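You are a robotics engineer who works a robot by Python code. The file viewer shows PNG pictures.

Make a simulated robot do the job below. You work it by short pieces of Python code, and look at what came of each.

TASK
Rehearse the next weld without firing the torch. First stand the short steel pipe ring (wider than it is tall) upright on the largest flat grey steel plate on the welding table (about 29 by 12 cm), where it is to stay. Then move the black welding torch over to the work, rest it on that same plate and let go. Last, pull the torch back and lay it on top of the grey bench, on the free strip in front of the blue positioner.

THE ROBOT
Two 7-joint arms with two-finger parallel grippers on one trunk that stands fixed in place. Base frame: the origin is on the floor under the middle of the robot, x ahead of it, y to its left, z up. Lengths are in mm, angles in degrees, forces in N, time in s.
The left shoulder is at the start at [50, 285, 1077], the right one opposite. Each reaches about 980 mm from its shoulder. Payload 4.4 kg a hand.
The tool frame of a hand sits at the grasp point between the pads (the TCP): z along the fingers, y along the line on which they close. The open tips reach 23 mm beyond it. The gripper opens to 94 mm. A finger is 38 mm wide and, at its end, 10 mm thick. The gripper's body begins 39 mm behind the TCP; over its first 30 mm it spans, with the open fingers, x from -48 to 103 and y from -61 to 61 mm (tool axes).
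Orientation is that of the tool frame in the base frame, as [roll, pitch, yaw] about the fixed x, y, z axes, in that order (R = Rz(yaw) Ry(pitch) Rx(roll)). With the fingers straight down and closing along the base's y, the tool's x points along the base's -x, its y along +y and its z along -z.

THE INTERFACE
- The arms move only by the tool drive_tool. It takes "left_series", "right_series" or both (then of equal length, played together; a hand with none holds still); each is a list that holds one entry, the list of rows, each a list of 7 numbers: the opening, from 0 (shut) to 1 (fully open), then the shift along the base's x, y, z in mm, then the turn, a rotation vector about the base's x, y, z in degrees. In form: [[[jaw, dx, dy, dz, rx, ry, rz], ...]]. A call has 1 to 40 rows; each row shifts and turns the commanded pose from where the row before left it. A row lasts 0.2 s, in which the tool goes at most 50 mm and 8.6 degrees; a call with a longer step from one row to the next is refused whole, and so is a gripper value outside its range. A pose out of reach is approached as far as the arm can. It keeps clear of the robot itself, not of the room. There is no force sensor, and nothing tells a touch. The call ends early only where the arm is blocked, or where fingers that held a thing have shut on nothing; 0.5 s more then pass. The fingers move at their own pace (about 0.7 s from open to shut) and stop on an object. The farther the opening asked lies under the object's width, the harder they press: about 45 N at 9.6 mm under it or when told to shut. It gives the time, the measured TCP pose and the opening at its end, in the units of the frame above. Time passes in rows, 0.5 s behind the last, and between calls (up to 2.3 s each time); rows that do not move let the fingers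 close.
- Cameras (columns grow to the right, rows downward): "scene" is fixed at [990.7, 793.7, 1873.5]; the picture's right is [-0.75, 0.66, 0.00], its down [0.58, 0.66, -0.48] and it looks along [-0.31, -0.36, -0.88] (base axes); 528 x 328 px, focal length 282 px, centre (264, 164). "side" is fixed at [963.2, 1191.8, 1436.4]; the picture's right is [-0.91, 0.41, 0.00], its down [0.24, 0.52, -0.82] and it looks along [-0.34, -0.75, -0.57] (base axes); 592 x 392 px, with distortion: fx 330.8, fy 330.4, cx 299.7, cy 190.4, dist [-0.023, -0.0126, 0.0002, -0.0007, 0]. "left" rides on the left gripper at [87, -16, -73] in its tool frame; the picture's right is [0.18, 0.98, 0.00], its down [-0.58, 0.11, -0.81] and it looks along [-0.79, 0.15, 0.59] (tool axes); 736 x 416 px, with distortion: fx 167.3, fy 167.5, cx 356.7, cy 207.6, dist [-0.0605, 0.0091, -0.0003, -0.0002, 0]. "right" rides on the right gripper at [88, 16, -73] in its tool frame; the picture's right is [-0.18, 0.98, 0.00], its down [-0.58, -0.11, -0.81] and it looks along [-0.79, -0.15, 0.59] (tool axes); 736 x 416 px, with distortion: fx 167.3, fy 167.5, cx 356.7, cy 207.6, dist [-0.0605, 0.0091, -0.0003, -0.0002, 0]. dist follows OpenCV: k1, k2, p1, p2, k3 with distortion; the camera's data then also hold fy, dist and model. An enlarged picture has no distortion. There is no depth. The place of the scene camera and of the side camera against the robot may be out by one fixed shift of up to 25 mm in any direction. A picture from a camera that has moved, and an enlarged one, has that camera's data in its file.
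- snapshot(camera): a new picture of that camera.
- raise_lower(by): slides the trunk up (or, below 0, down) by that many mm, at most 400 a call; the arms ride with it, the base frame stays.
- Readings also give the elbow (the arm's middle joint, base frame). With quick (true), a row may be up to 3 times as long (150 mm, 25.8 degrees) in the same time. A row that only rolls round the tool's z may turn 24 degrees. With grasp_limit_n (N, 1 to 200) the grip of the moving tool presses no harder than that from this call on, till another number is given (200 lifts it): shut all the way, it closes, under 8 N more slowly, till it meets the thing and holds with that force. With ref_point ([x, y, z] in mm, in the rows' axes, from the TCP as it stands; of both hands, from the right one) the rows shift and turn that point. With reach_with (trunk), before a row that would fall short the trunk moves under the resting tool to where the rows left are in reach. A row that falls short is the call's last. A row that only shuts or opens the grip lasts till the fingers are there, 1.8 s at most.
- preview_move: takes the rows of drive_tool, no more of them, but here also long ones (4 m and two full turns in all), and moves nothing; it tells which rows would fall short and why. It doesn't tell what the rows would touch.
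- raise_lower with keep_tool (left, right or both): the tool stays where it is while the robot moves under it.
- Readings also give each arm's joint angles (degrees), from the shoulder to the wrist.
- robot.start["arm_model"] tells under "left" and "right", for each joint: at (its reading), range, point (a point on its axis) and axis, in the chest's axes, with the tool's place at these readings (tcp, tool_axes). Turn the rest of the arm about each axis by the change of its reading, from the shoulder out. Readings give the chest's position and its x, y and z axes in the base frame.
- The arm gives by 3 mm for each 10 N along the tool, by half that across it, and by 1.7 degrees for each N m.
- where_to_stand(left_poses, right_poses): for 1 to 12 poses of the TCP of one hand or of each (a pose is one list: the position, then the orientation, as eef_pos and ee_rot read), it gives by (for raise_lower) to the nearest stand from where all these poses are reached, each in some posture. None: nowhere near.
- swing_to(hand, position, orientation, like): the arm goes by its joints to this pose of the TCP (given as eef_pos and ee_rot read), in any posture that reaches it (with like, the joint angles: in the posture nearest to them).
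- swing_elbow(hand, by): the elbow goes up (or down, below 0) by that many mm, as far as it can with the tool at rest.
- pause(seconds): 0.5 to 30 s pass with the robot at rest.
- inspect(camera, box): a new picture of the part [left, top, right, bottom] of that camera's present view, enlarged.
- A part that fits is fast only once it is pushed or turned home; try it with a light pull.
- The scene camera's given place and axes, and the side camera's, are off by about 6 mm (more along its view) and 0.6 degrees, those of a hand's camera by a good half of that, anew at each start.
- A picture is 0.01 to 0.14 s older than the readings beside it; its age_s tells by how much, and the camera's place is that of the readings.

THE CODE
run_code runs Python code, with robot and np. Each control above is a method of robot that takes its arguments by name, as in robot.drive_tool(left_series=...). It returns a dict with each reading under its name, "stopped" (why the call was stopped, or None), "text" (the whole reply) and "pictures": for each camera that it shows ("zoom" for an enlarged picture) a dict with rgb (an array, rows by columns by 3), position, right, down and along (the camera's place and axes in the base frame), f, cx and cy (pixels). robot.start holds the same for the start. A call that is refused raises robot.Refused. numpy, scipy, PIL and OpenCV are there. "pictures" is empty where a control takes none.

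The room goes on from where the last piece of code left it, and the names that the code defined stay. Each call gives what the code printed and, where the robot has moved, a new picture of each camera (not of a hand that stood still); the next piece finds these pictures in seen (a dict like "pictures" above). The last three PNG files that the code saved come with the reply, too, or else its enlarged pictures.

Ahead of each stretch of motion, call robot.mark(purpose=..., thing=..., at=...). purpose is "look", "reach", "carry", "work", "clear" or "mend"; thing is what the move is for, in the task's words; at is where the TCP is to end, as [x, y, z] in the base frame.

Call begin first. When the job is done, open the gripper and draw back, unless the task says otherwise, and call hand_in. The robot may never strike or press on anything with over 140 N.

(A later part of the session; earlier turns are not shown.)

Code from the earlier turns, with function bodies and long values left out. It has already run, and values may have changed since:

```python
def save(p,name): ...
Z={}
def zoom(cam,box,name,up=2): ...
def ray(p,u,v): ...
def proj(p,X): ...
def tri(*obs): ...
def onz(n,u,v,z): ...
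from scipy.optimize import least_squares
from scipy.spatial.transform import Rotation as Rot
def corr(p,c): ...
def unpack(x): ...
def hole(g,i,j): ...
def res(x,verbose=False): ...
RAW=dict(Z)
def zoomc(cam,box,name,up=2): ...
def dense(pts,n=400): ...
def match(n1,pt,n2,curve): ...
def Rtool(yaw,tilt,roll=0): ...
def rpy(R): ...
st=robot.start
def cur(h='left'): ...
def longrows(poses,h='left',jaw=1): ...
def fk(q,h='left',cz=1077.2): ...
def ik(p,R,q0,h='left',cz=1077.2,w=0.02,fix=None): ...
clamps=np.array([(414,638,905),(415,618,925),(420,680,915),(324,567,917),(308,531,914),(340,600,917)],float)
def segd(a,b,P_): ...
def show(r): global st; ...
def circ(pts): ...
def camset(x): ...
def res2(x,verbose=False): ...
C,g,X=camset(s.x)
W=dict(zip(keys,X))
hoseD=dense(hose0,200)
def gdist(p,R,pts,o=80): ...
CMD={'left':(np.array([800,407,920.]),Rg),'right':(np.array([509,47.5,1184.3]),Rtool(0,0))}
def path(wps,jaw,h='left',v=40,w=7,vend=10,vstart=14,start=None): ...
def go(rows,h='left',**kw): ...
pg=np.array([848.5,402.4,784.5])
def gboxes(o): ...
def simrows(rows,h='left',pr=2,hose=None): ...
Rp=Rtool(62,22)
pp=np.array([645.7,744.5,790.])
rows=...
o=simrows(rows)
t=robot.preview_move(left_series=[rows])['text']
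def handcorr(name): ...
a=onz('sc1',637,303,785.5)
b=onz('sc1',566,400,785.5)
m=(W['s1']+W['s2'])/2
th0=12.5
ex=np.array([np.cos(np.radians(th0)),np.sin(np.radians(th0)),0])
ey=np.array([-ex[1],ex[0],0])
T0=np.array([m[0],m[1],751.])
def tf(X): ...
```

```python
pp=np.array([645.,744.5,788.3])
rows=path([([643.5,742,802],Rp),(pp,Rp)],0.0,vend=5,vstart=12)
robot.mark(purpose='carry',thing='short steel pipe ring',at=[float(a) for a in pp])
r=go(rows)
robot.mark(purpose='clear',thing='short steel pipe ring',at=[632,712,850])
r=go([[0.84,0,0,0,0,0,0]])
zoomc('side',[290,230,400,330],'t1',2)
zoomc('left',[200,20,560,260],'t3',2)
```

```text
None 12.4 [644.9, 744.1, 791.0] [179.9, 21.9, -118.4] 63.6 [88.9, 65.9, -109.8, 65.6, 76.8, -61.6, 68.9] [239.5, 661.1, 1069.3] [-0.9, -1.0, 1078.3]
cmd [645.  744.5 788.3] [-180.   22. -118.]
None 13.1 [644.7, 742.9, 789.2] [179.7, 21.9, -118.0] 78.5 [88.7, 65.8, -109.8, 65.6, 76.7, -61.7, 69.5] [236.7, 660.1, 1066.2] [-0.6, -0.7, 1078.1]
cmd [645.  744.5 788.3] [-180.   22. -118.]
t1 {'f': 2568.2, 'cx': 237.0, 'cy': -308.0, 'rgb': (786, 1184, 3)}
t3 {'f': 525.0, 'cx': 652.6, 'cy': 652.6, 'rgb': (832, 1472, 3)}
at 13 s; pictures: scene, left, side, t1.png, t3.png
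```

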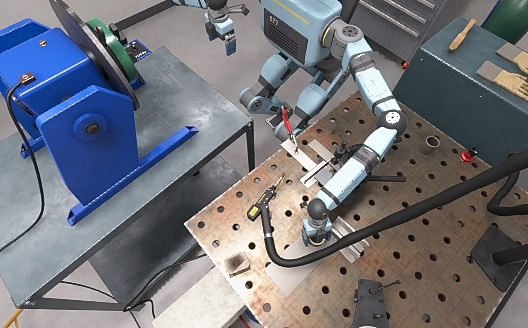

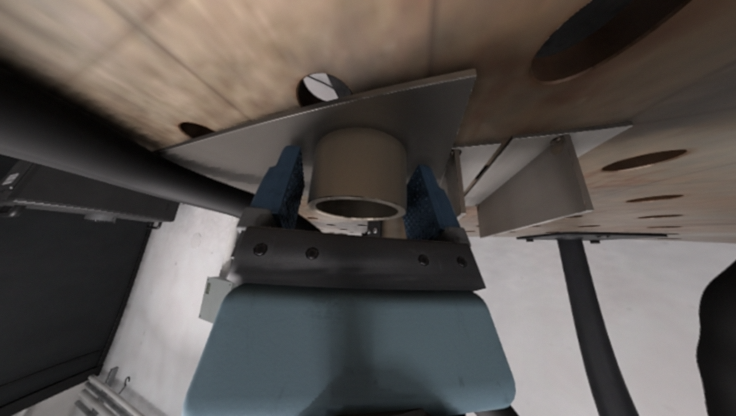

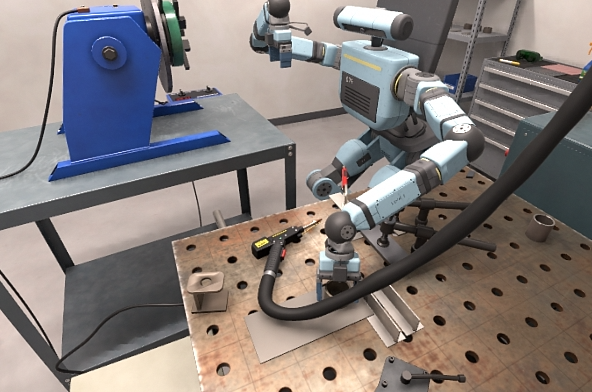

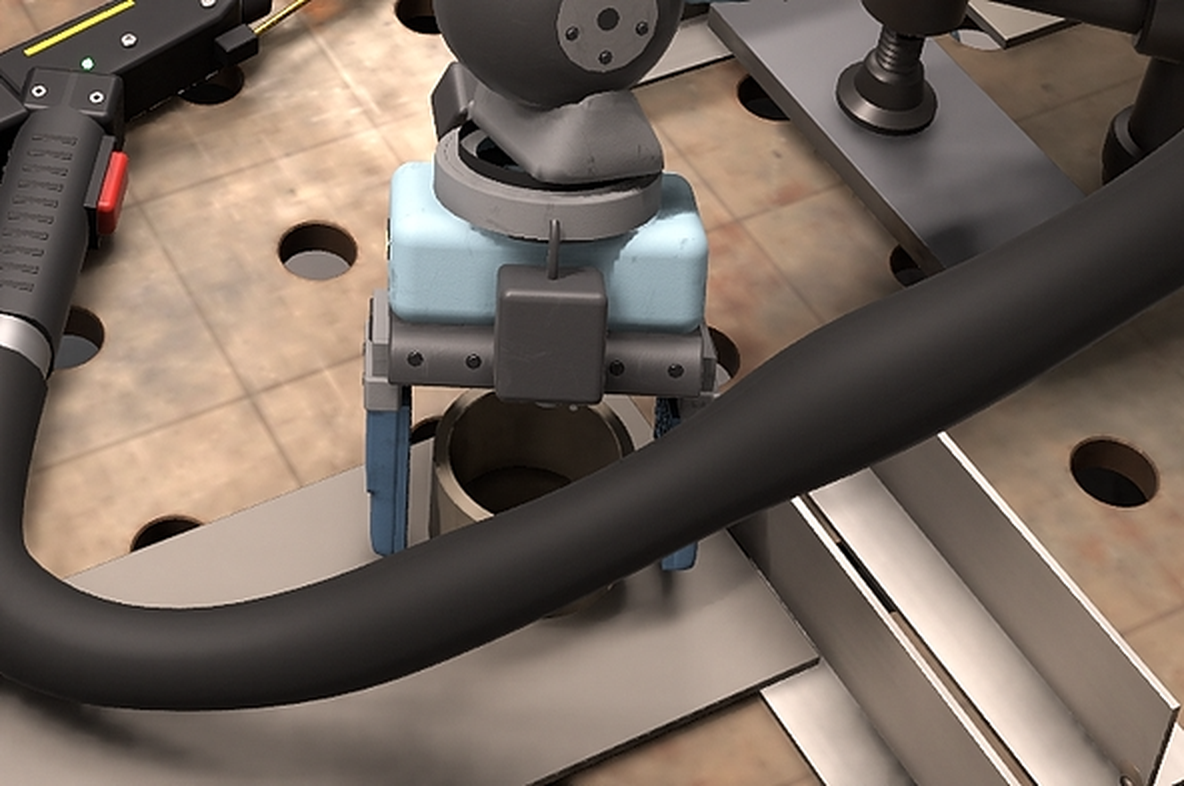

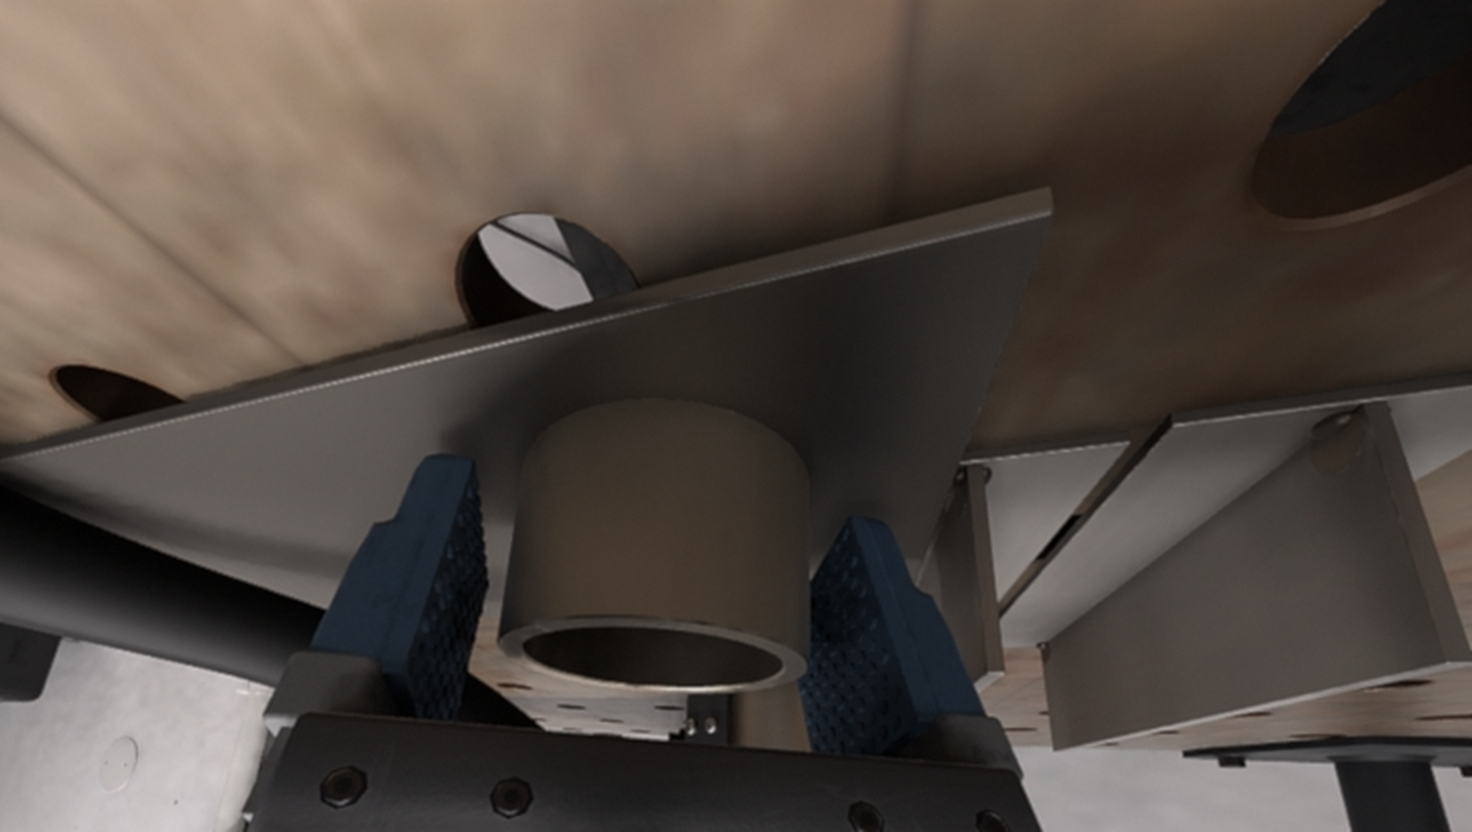

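```python
Rt=Rtool(12.5,20)
pt=T0+22.5*ex+0.8*ey+np.array([0,0,32.5]);print(pt)
pre=pt-Rt[:,2]*60
rows=path([(pp-Rp[:,2]*58,Rp),([632,670,872],Rtool(54,21.5)),([640,540,872],Rtool(22,20)),(pre,Rt)],lambda f:0.84 if f<0.35 else 0.63)
o=simrows(rows)
t=robot.preview_move(left_series=[rows])['text'];print(t)
if t.startswith('every') and min(a[4] for a in o)>75:
    robot.mark(purpose='reach',thing='black welding torch',at=[float(a) for a in pt])
    r=go(rows)
    zoomc('side',[235,185,335,275],'t1',2)
    zoomc('scene',[230,160,320,230],'t2',2)
    zoomc('left',[200,0,560,240],'t3',2);handcorr('t3')
    print({k:proj(Z['t3'],W[k]).round(0) for k in('s1','s2','s3','led','s4','s5')})
```

```text
[671.6  491.81 783.5 ]
0 [642. 742. 804.] [  90.   67. -109.   67.   76.  -63.   70.] 0.0 elb [ 232.  664. 1072.] clamp 94 hose 28
2 [634. 721. 847.] [  95.   70. -109.   74.   74.  -69.   71.] 0.0 elb [ 215.  672. 1085.] clamp 121 hose 55
4 [632. 653. 872.] [  98.   71. -108.   84.   74.  -71.   68.] 0.0 elb [ 206.  675. 1093.] clamp 129 hose 101
6 [635. 599. 872.] [  98.   70. -107.   90.   74.  -69.   60.] 0.0 elb [ 210.  674. 1093.] clamp 129 hose 117
8 [639. 548. 872.] [  97.   69. -107.   93.   76.  -67.   53.] 0.0 elb [ 221.  669. 1094.] clamp 134 hose 143
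10 [645. 514. 861.] [  96.   66. -107.   95.   76.  -65.   50.] 0.0 elb [ 235.  662. 1093.] clamp 133 hose 136
12 [649. 496. 846.] [  95.   65. -108.   95.   76.  -63.   49.] 0.0 elb [ 247.  657. 1089.] clamp 129 hose 130
13 [652. 487. 840.] [  94.   64. -108.   95.   76.  -62.   48.] 0.0 elb [ 252.  654. 1088.] clamp 127 hose 128
every row is in reach
None 16.4 [651.5, 487.4, 839.3] [179.7, 20.0, -167.3] 59.5 [94.4, 63.8, -107.7, 94.6, 75.3, -62.4, 48.7] [252.7, 656.4, 1089.5] [1.0, 1.1, 1077.7]
cmd [651.56 487.37 839.88] [-180.    20.  -167.5]
t1 {'f': 2879.0, 'cx': 719.8, 'cy': 46.6, 'rgb': (786, 1184, 3)}
t2 {'f': 2643.8, 'cx': 425.0, 'cy': 37.4, 'rgb': (656, 1056, 3)}
t3 {'f': 525.0, 'cx': 653.8, 'cy': 721.2, 'rgb': (832, 1472, 3)}
{'s1': array([627., 466.]), 's2': array([694., 479.]), 's3': array([665., 566.]), 'led': array([657., 597.]), 's4': array([655., 634.]), 's5': array([705., 622.])}
at 16 s; pictures: scene, left, side, t1.png, t2.png, t3.png
```

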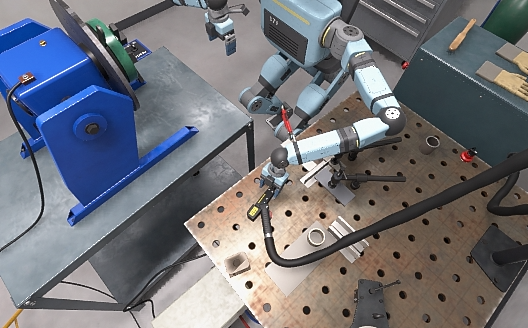

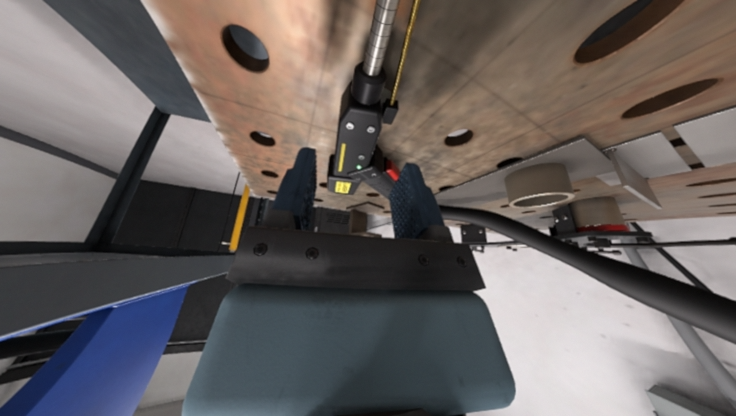

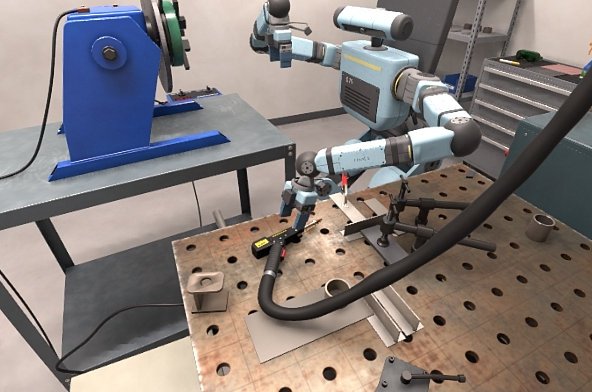

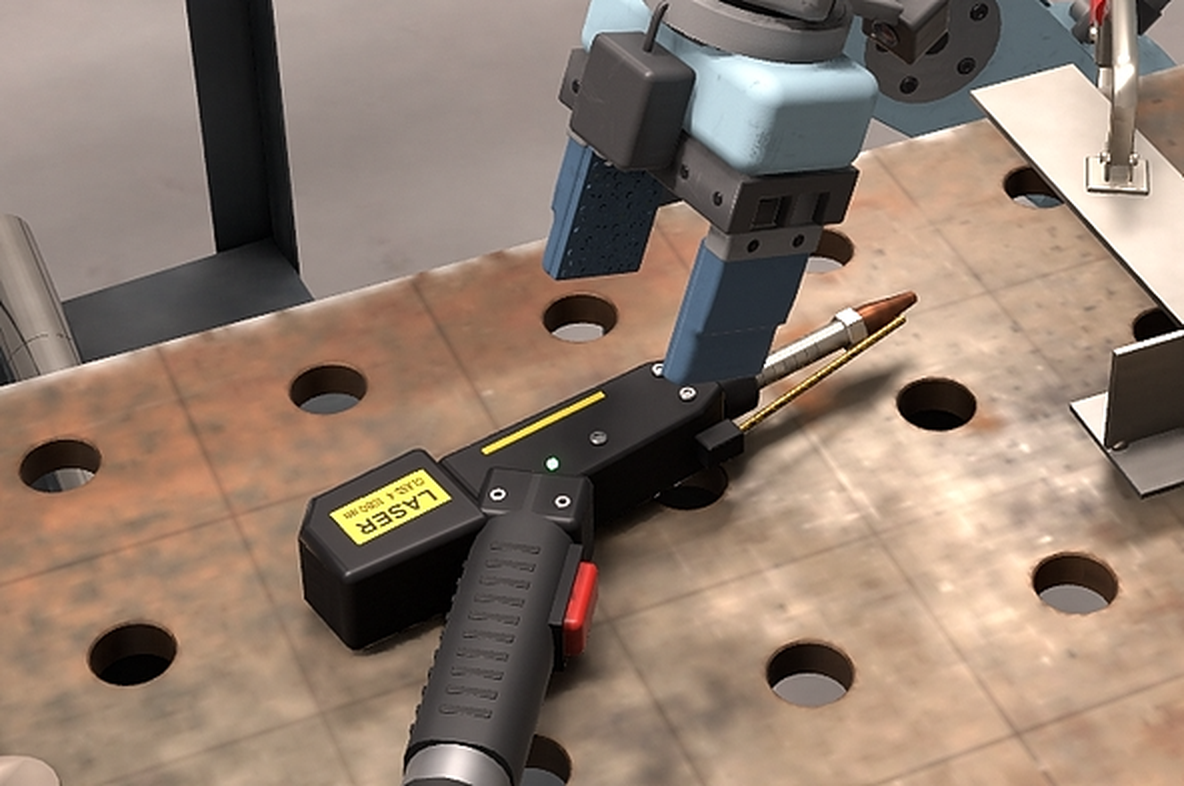

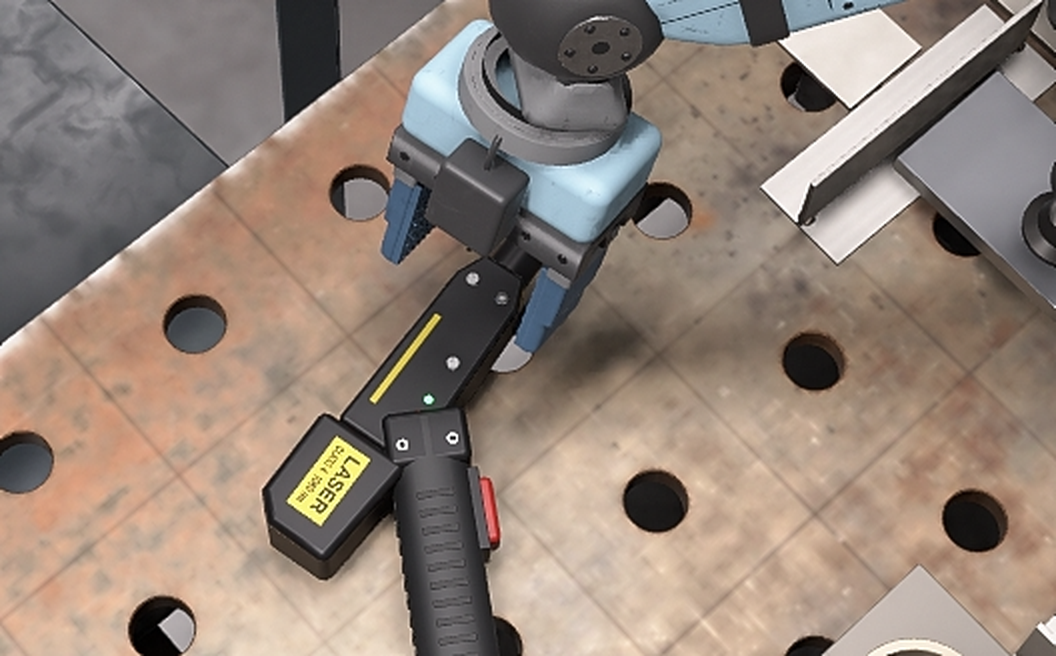

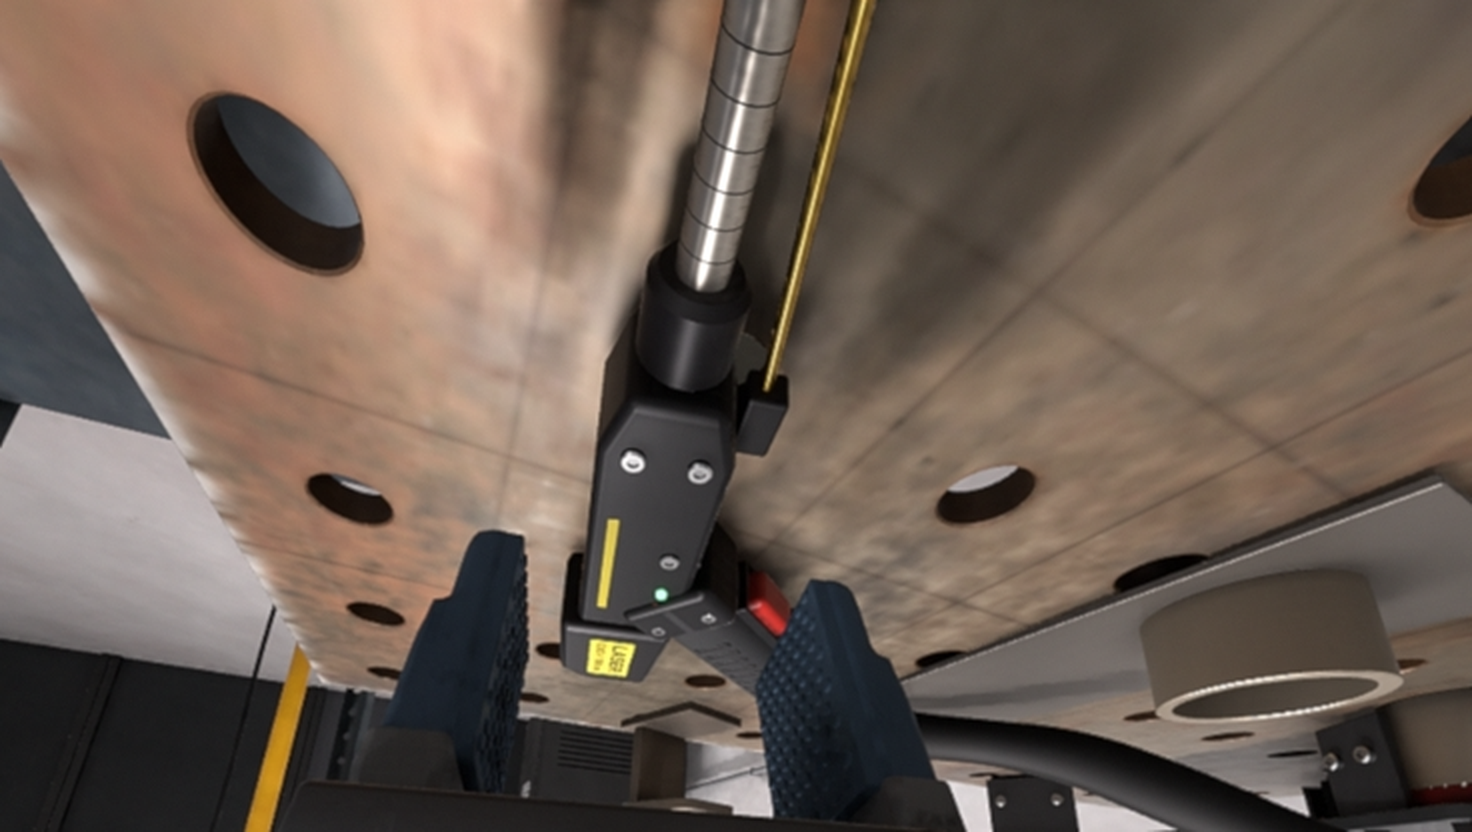

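```python
pt=T0+22.5*ex+1.5*ey+np.array([0,0,32.])
rows=path([(pt,Rt)],0.63,vend=7)
robot.mark(purpose='reach',thing='black welding torch',at=[float(a) for a in pt])
r=go(rows+[[0.,0,0,0,0,0,0]])
zoomc('side',[245,200,325,275],'t1',2)
zoomc('left',[200,0,560,240],'g0',2);handcorr('g0')
```

```text
None 18.4 [670.4, 492.7, 782.5] [-180.0, 20.1, -167.7] 36.5 [89.6, 60.2, -109.4, 88.3, 74.7, -55.6, 47.7] [274.4, 640.0, 1067.4] [0.6, -0.2, 1078.0]
cmd [671.44 492.49 783.  ] [-180.    20.  -167.5]
t1 {'f': 3452.2, 'cx': 745.2, 'cy': -100.4, 'rgb': (786, 1184, 3)}
g0 {'f': 525.0, 'cx': 653.8, 'cy': 721.2, 'rgb': (832, 1472, 3)}
at 18 s; pictures: scene, left, side, t1.png, g0.png
```

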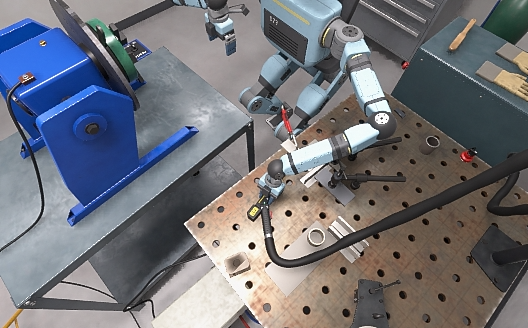

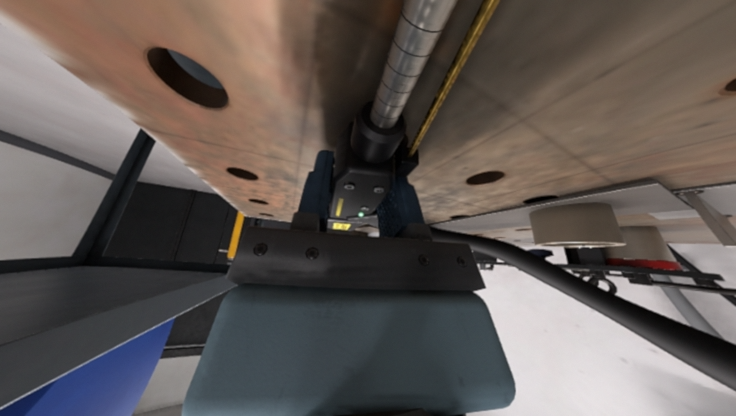

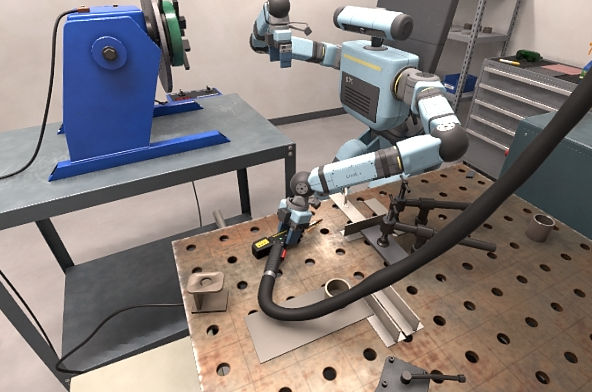

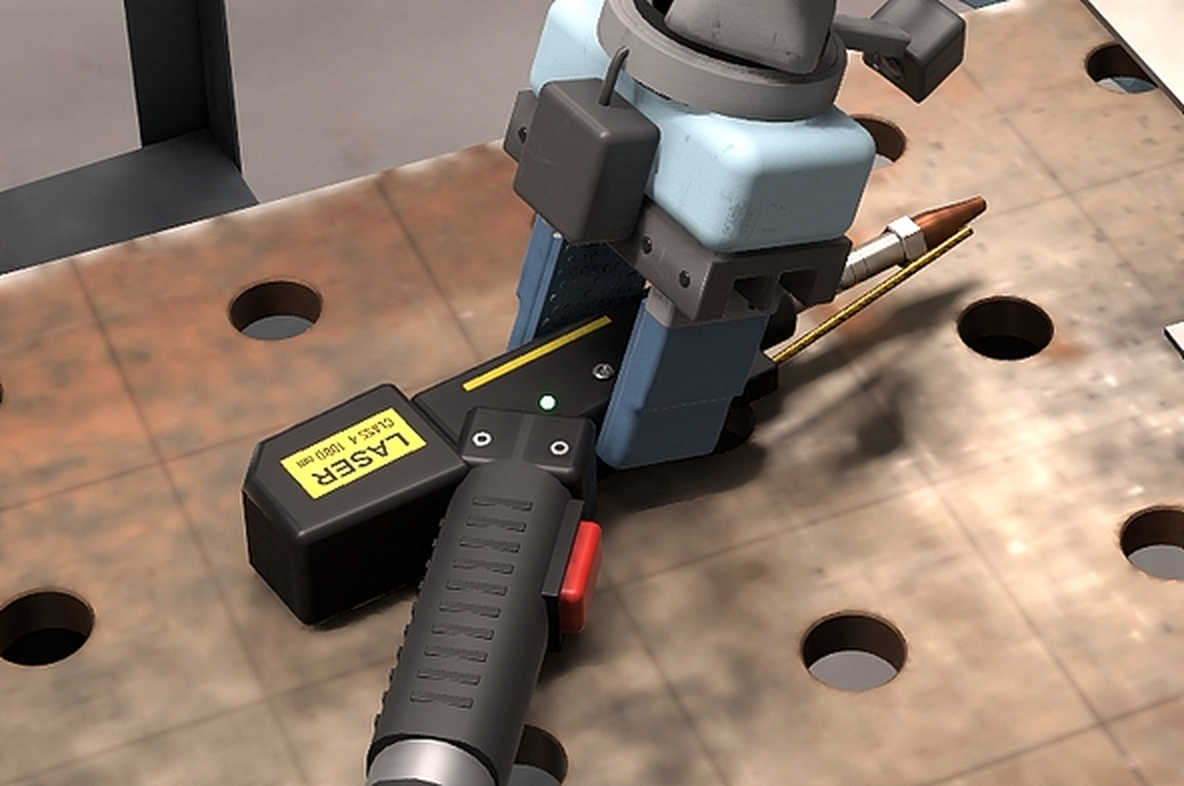

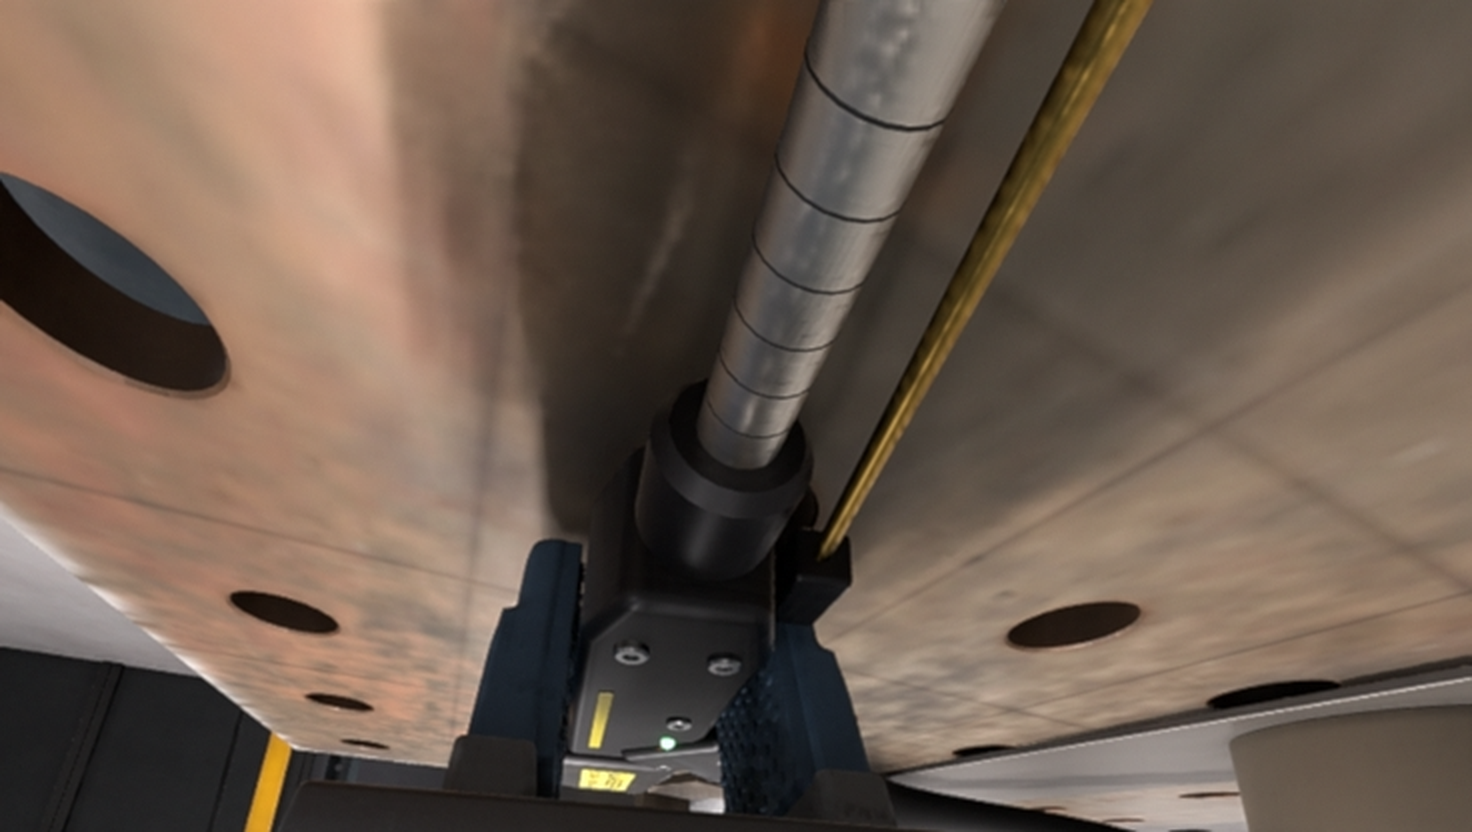

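```python
robot.mark(purpose='carry',thing='black welding torch',at=[743,720,787])
rows=path([(pt+[1,1,20],Rt),(pt+[12,14,50],Rtool(13.5,20))],0.0,vstart=7,v=20,vend=10)
r=go(rows)
zoomc('side',[225,170,425,340],'t1',2)
zoomc('left',[200,0,560,240],'t3',2);handcorr('t3')
```

```text
None 19.9 [683.5, 506.9, 833.0] [-179.4, 19.1, -165.9] 36.5 [94.1, 60.8, -108.3, 86.7, 79.6, -60.5, 44.2] [271.2, 641.2, 1088.3] [0.1, 1.0, 1078.0]
cmd [683.44 506.49 833.  ] [ 180.    20.  -166.5]
t1 {'f': 1511.8, 'cx': 474.0, 'cy': 93.6, 'rgb': (786, 1184, 3)}
t3 {'f': 525.0, 'cx': 653.8, 'cy': 721.2, 'rgb': (832, 1472, 3)}
at 20 s; pictures: scene, left, side, t1.png, t3.png
```

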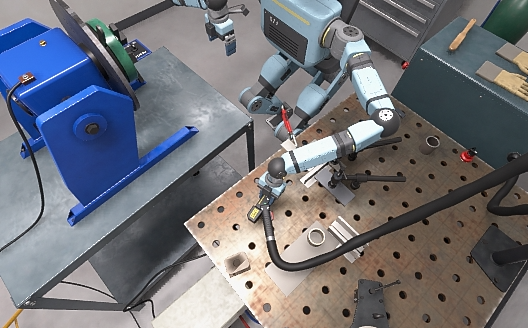

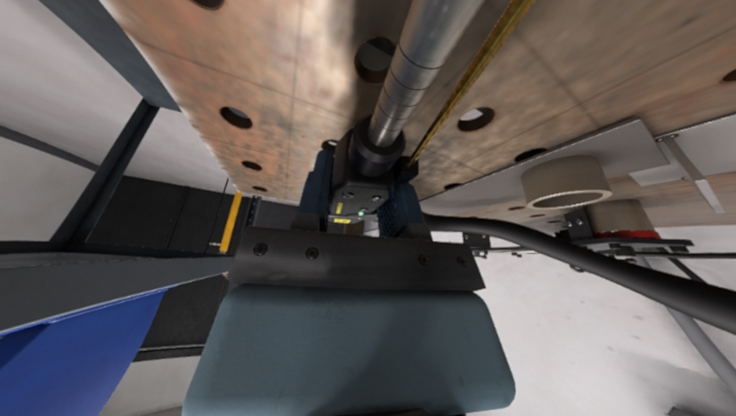

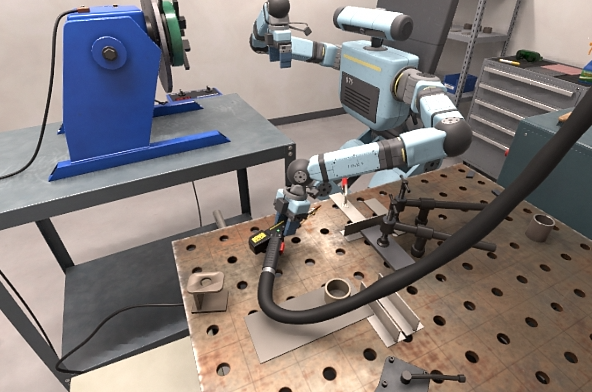

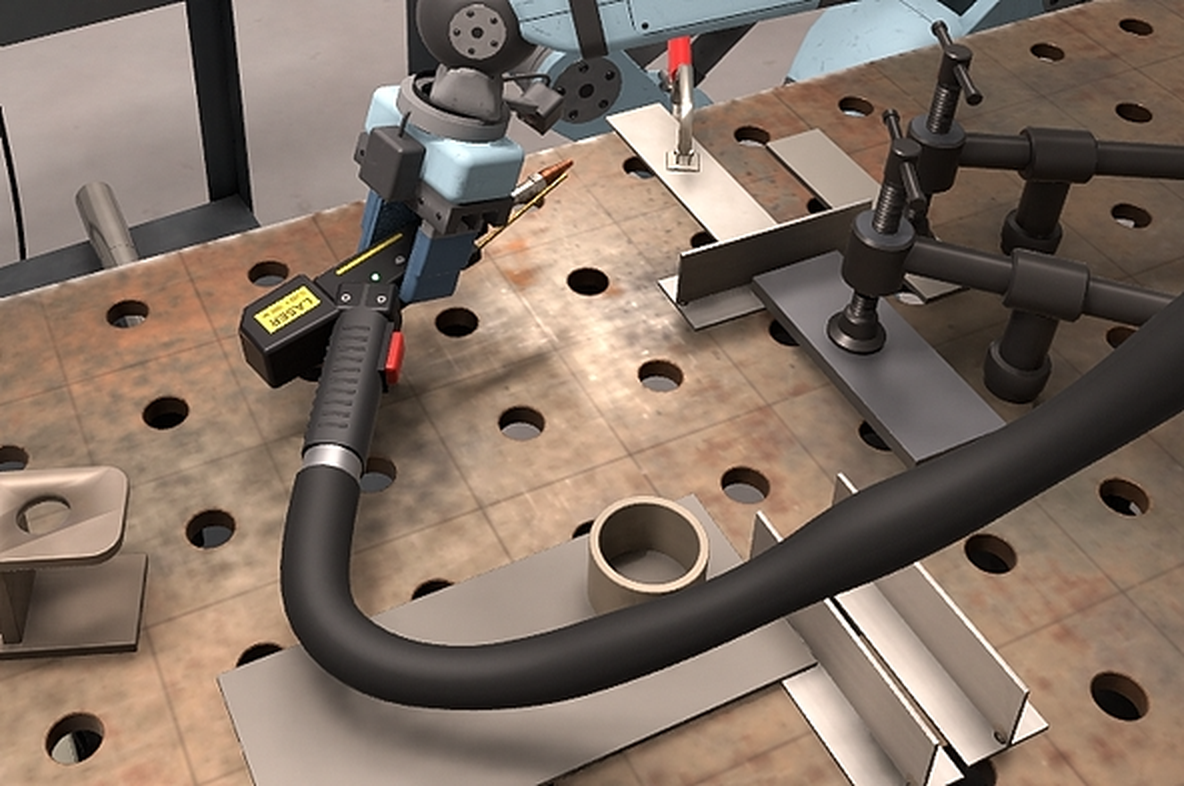

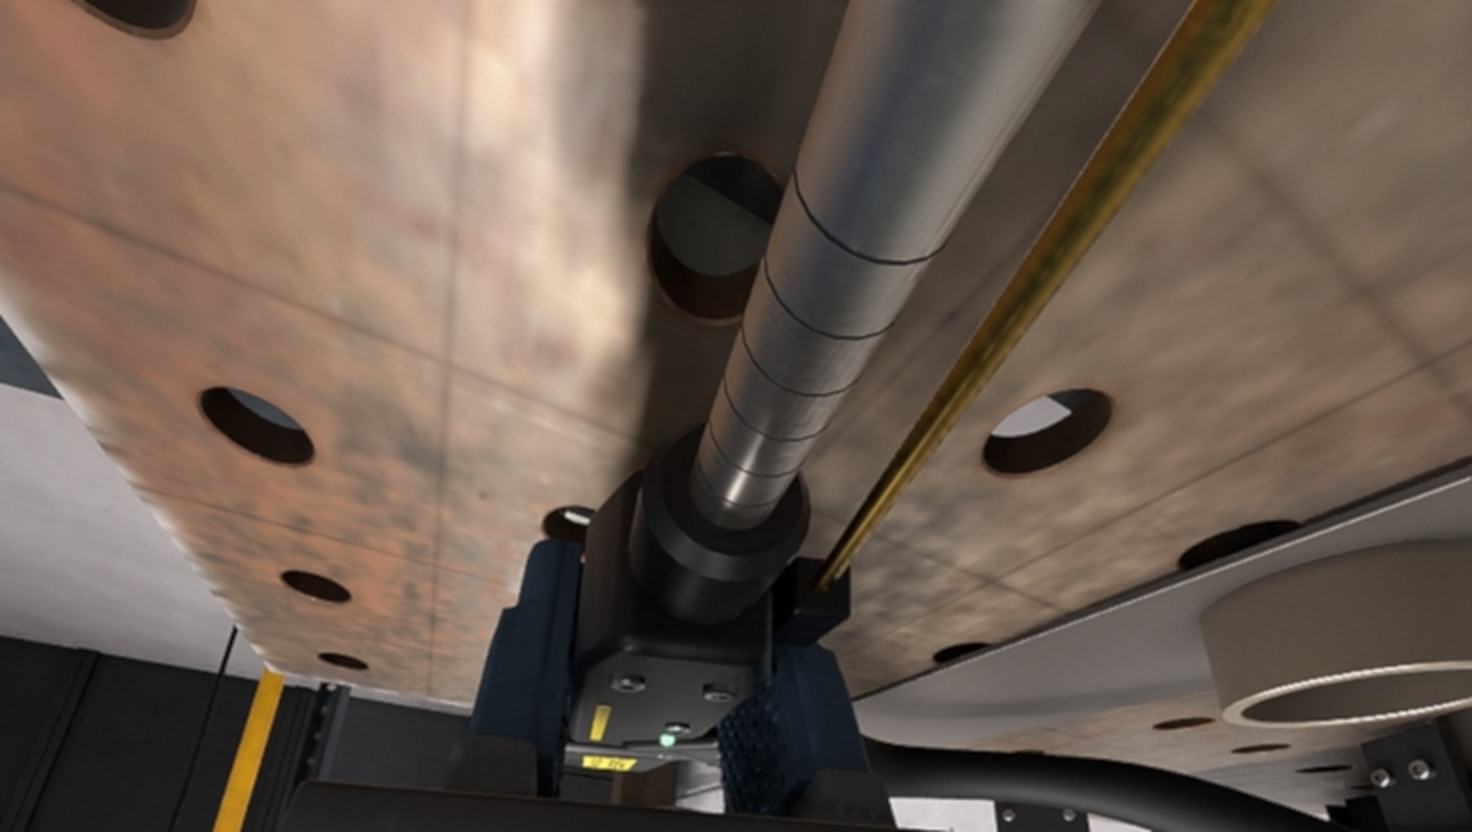

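```python
zoomc('side',[240,195,330,280],'t1',2)
zoomc('scene',[230,170,310,245],'t2',2)
zoomc('left',[310,130,440,235],'t4',2);handcorr('t4')
```

```text
t1 {'f': 3042.6, 'cx': 727.0, 'cy': -42.4, 'rgb': (786, 1184, 3)}
t2 {'f': 2467.6, 'cx': 475.6, 'cy': -52.4, 'rgb': (656, 1056, 3)}
t4 {'f': 1294.0, 'cx': 588.2, 'cy': 616.2, 'rgb': (832, 1472, 3)}
at 20 s; pictures: t1.png, t2.png, t4.png
```

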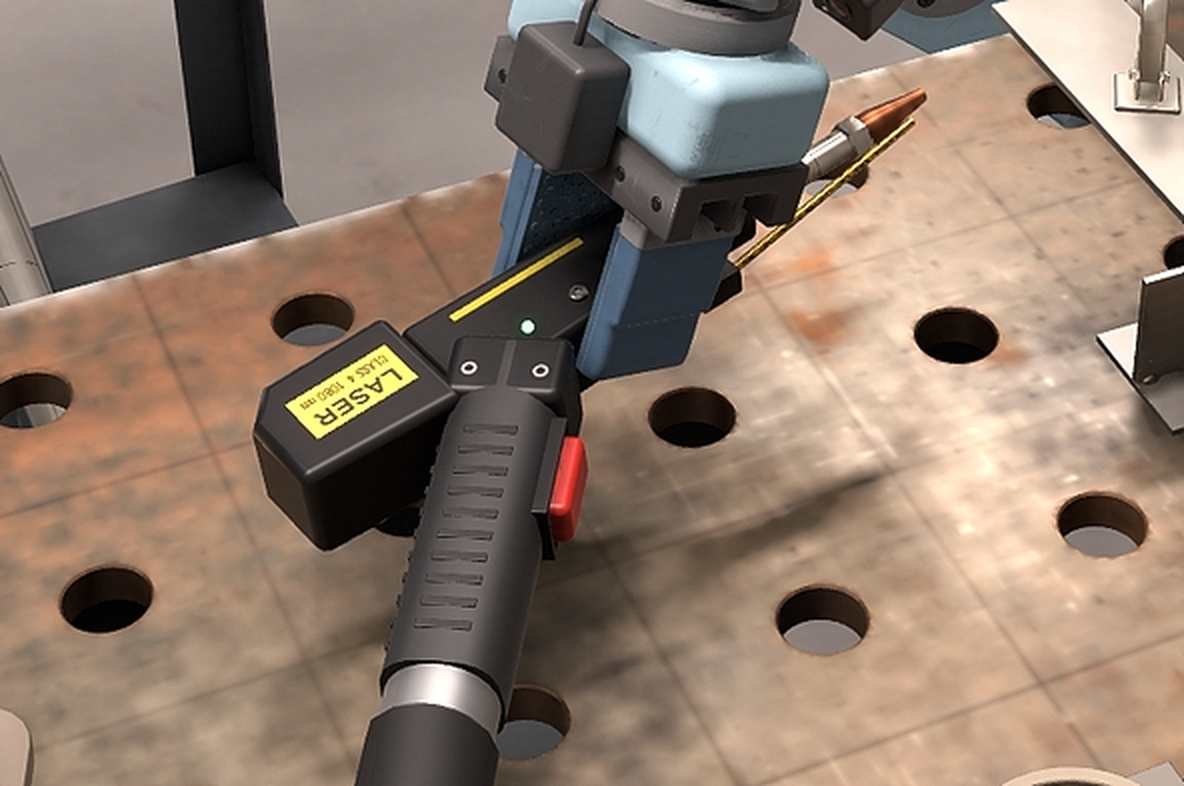

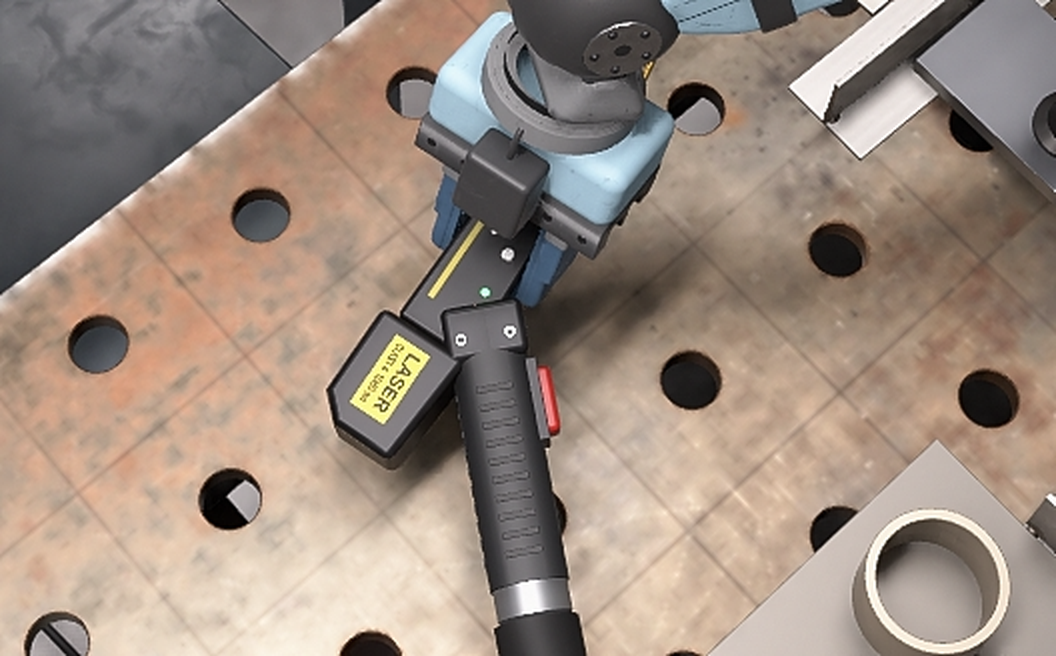

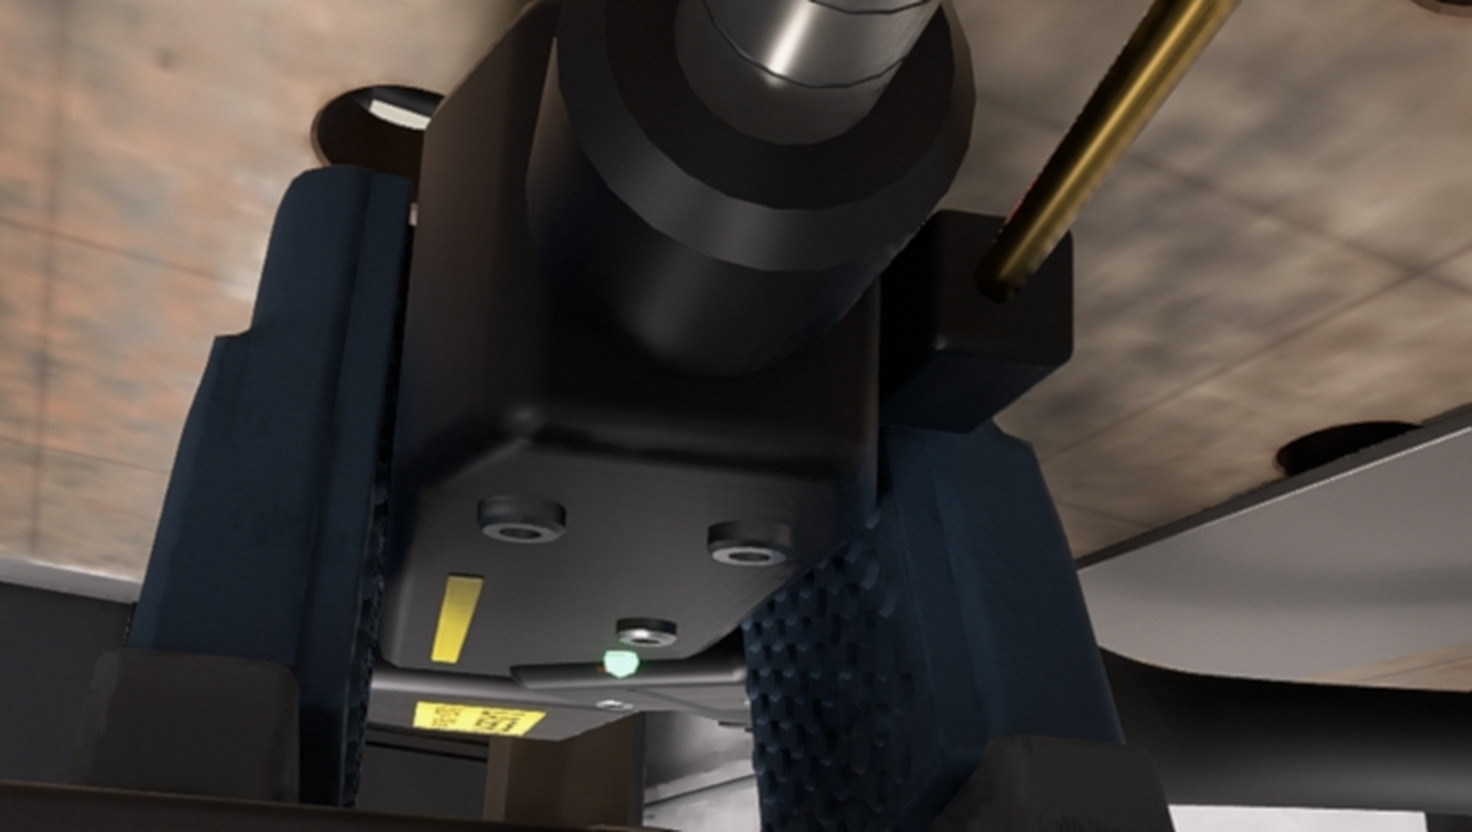

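```python
TM={k:tf(W[k]) for k in('tip','s1','s2','s3','led','s4','s5')}
TM['collar']=tf(tri(('sc2',219,240),('sd2',206,100))[0])
TM['lab1']=tf(tri(('sc1',506,540),('sd1',526,415))[0]);TM['lab2']=tf(tri(('sc1',467,510),('sd1',493,377))[0])
def fit(obs):
    def f(x):
        R=Rot.from_euler('xyz',x[3:],degrees=True).as_matrix()
        return np.concatenate([(proj(Z[n],x[:3]+R@TM[k])-[u,v])*np.linalg.norm(x[:3]-Z[n]['position'])/Z[n]['f'] for n,k,u,v in obs])
    s=least_squares(f,[*(cur()[0]-[20,5,32]),0,0,st['left_ee_rot'][2]+180]);print('torch',s.x,'rms',np.sqrt(np.mean(s.fun**2)).round(2))
    R=Rot.from_euler('xyz',s.x[3:],degrees=True).as_matrix();return s.x[:3],R
tp,tR=fit([('t1','tip',924,94),('t1','s3',578,293),('t1','led',528,327),('t1','s4',469,367),('t1','s5',541,370),('t1','lab1',319,438),('t1','lab2',285,403),
('t2','s3',507,254),('t2','led',485,292),('t2','s4',461,340),('t2','s5',510,331),('t2','lab1',384,424),('t2','lab2',350,398),('t2','collar',533,598)])
print('rear bottom',tp+tR@[143,16,0],'collar',tp+tR@TM['collar'],'tip',tp+tR@TM['tip'])
p,R=cur();print('tip in tool',R.T@(tp+tR@TM['tip']-p),R.T@(tp+tR@[-85,0,18]-p))
print([onz('t2',u,v,796.5) for u,v in[(937,579)]])
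```

```text
torch [659.37 500.73 806.32  -1.28   6.73  13.88] rms 0.54
rear bottom [793.36 550.32 789.22] collar [786.11 634.68 810.75] tip [554.38 474.17 837.54]
tip in tool [124.38  -0.79 -47.87] [100.94   0.23 -36.17]
[array([646. , 745. , 796.5])]
at 20 s; pictures: none, as the robot has not moved
```

```python
R2=Rtool(29,25)
p2=np.array([743,719,820.])
rows=path([([715,605,838],Rtool(20,23)),([738,700,832],Rtool(27.5,25)),(p2,R2)],0.0,vstart=8,v=30,vend=8)
o=simrows(rows)
t=robot.preview_move(left_series=[rows])['text'];print(t)
if t.startswith('every') and min(a[4] for a in o)>75:
    r=go(rows)
    zoomc('side',[220,230,440,392],'t1',2)
    zoomc('scene',[250,195,420,328],'t2',2)
    zoomc('left',[200,0,560,240],'t3',2);handcorr('t3')
```

```text
0 [686. 514. 834.] [  94.   61. -108.   86.   79.  -60.   44.] 0.0 elb [ 271.  642. 1087.] clamp 124 hose 87
2 [698. 549. 837.] [  94.   61. -108.   81.   80.  -59.   42.] 0.0 elb [ 270.  643. 1086.] clamp 121 hose 70
4 [715. 606. 838.] [  93.   61. -108.   73.   82.  -57.   37.] 0.0 elb [ 271.  643. 1083.] clamp 118 hose 52
6 [729. 664. 836.] [  91.   60. -107.   64.   84.  -55.   33.] 0.0 elb [ 280.  637. 1077.] clamp 118 hose 30
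8 [738. 698. 832.] [  90.   58. -106.   57.   86.  -54.   30.] 0.0 elb [ 289.  631. 1071.] clamp 116 hose 14
10 [741. 713. 825.] [  88.   57. -106.   53.   88.  -53.   29.] 0.0 elb [ 296.  626. 1066.] clamp 112 hose -1
11 [743. 719. 820.] [  88.   56. -106.   51.   88.  -53.   28.] 0.0 elb [ 299.  623. 1062.] clamp 109 hose -9
every row is in reach
None 22.9 [743.4, 718.7, 818.3] [-179.7, 25.1, -152.3] 36.5 [87.5, 56.5, -105.0, 51.4, 88.7, -52.6, 26.5] [297.7, 622.9, 1060.8] [0.3, 0.6, 1077.3]
cmd [743. 719. 820.] [-180.   25. -151.]
t1 {'f': 1566.6, 'cx': 444.2, 'cy': -188.0, 'rgb': (786, 1184, 3)}
t2 {'f': 1391.4, 'cx': 177.8, 'cy': -153.0, 'rgb': (656, 1056, 3)}
t3 {'f': 525.0, 'cx': 653.8, 'cy': 721.2, 'rgb': (832, 1472, 3)}
at 23 s; pictures: scene, left, side, t1.png, t2.png, t3.png
```

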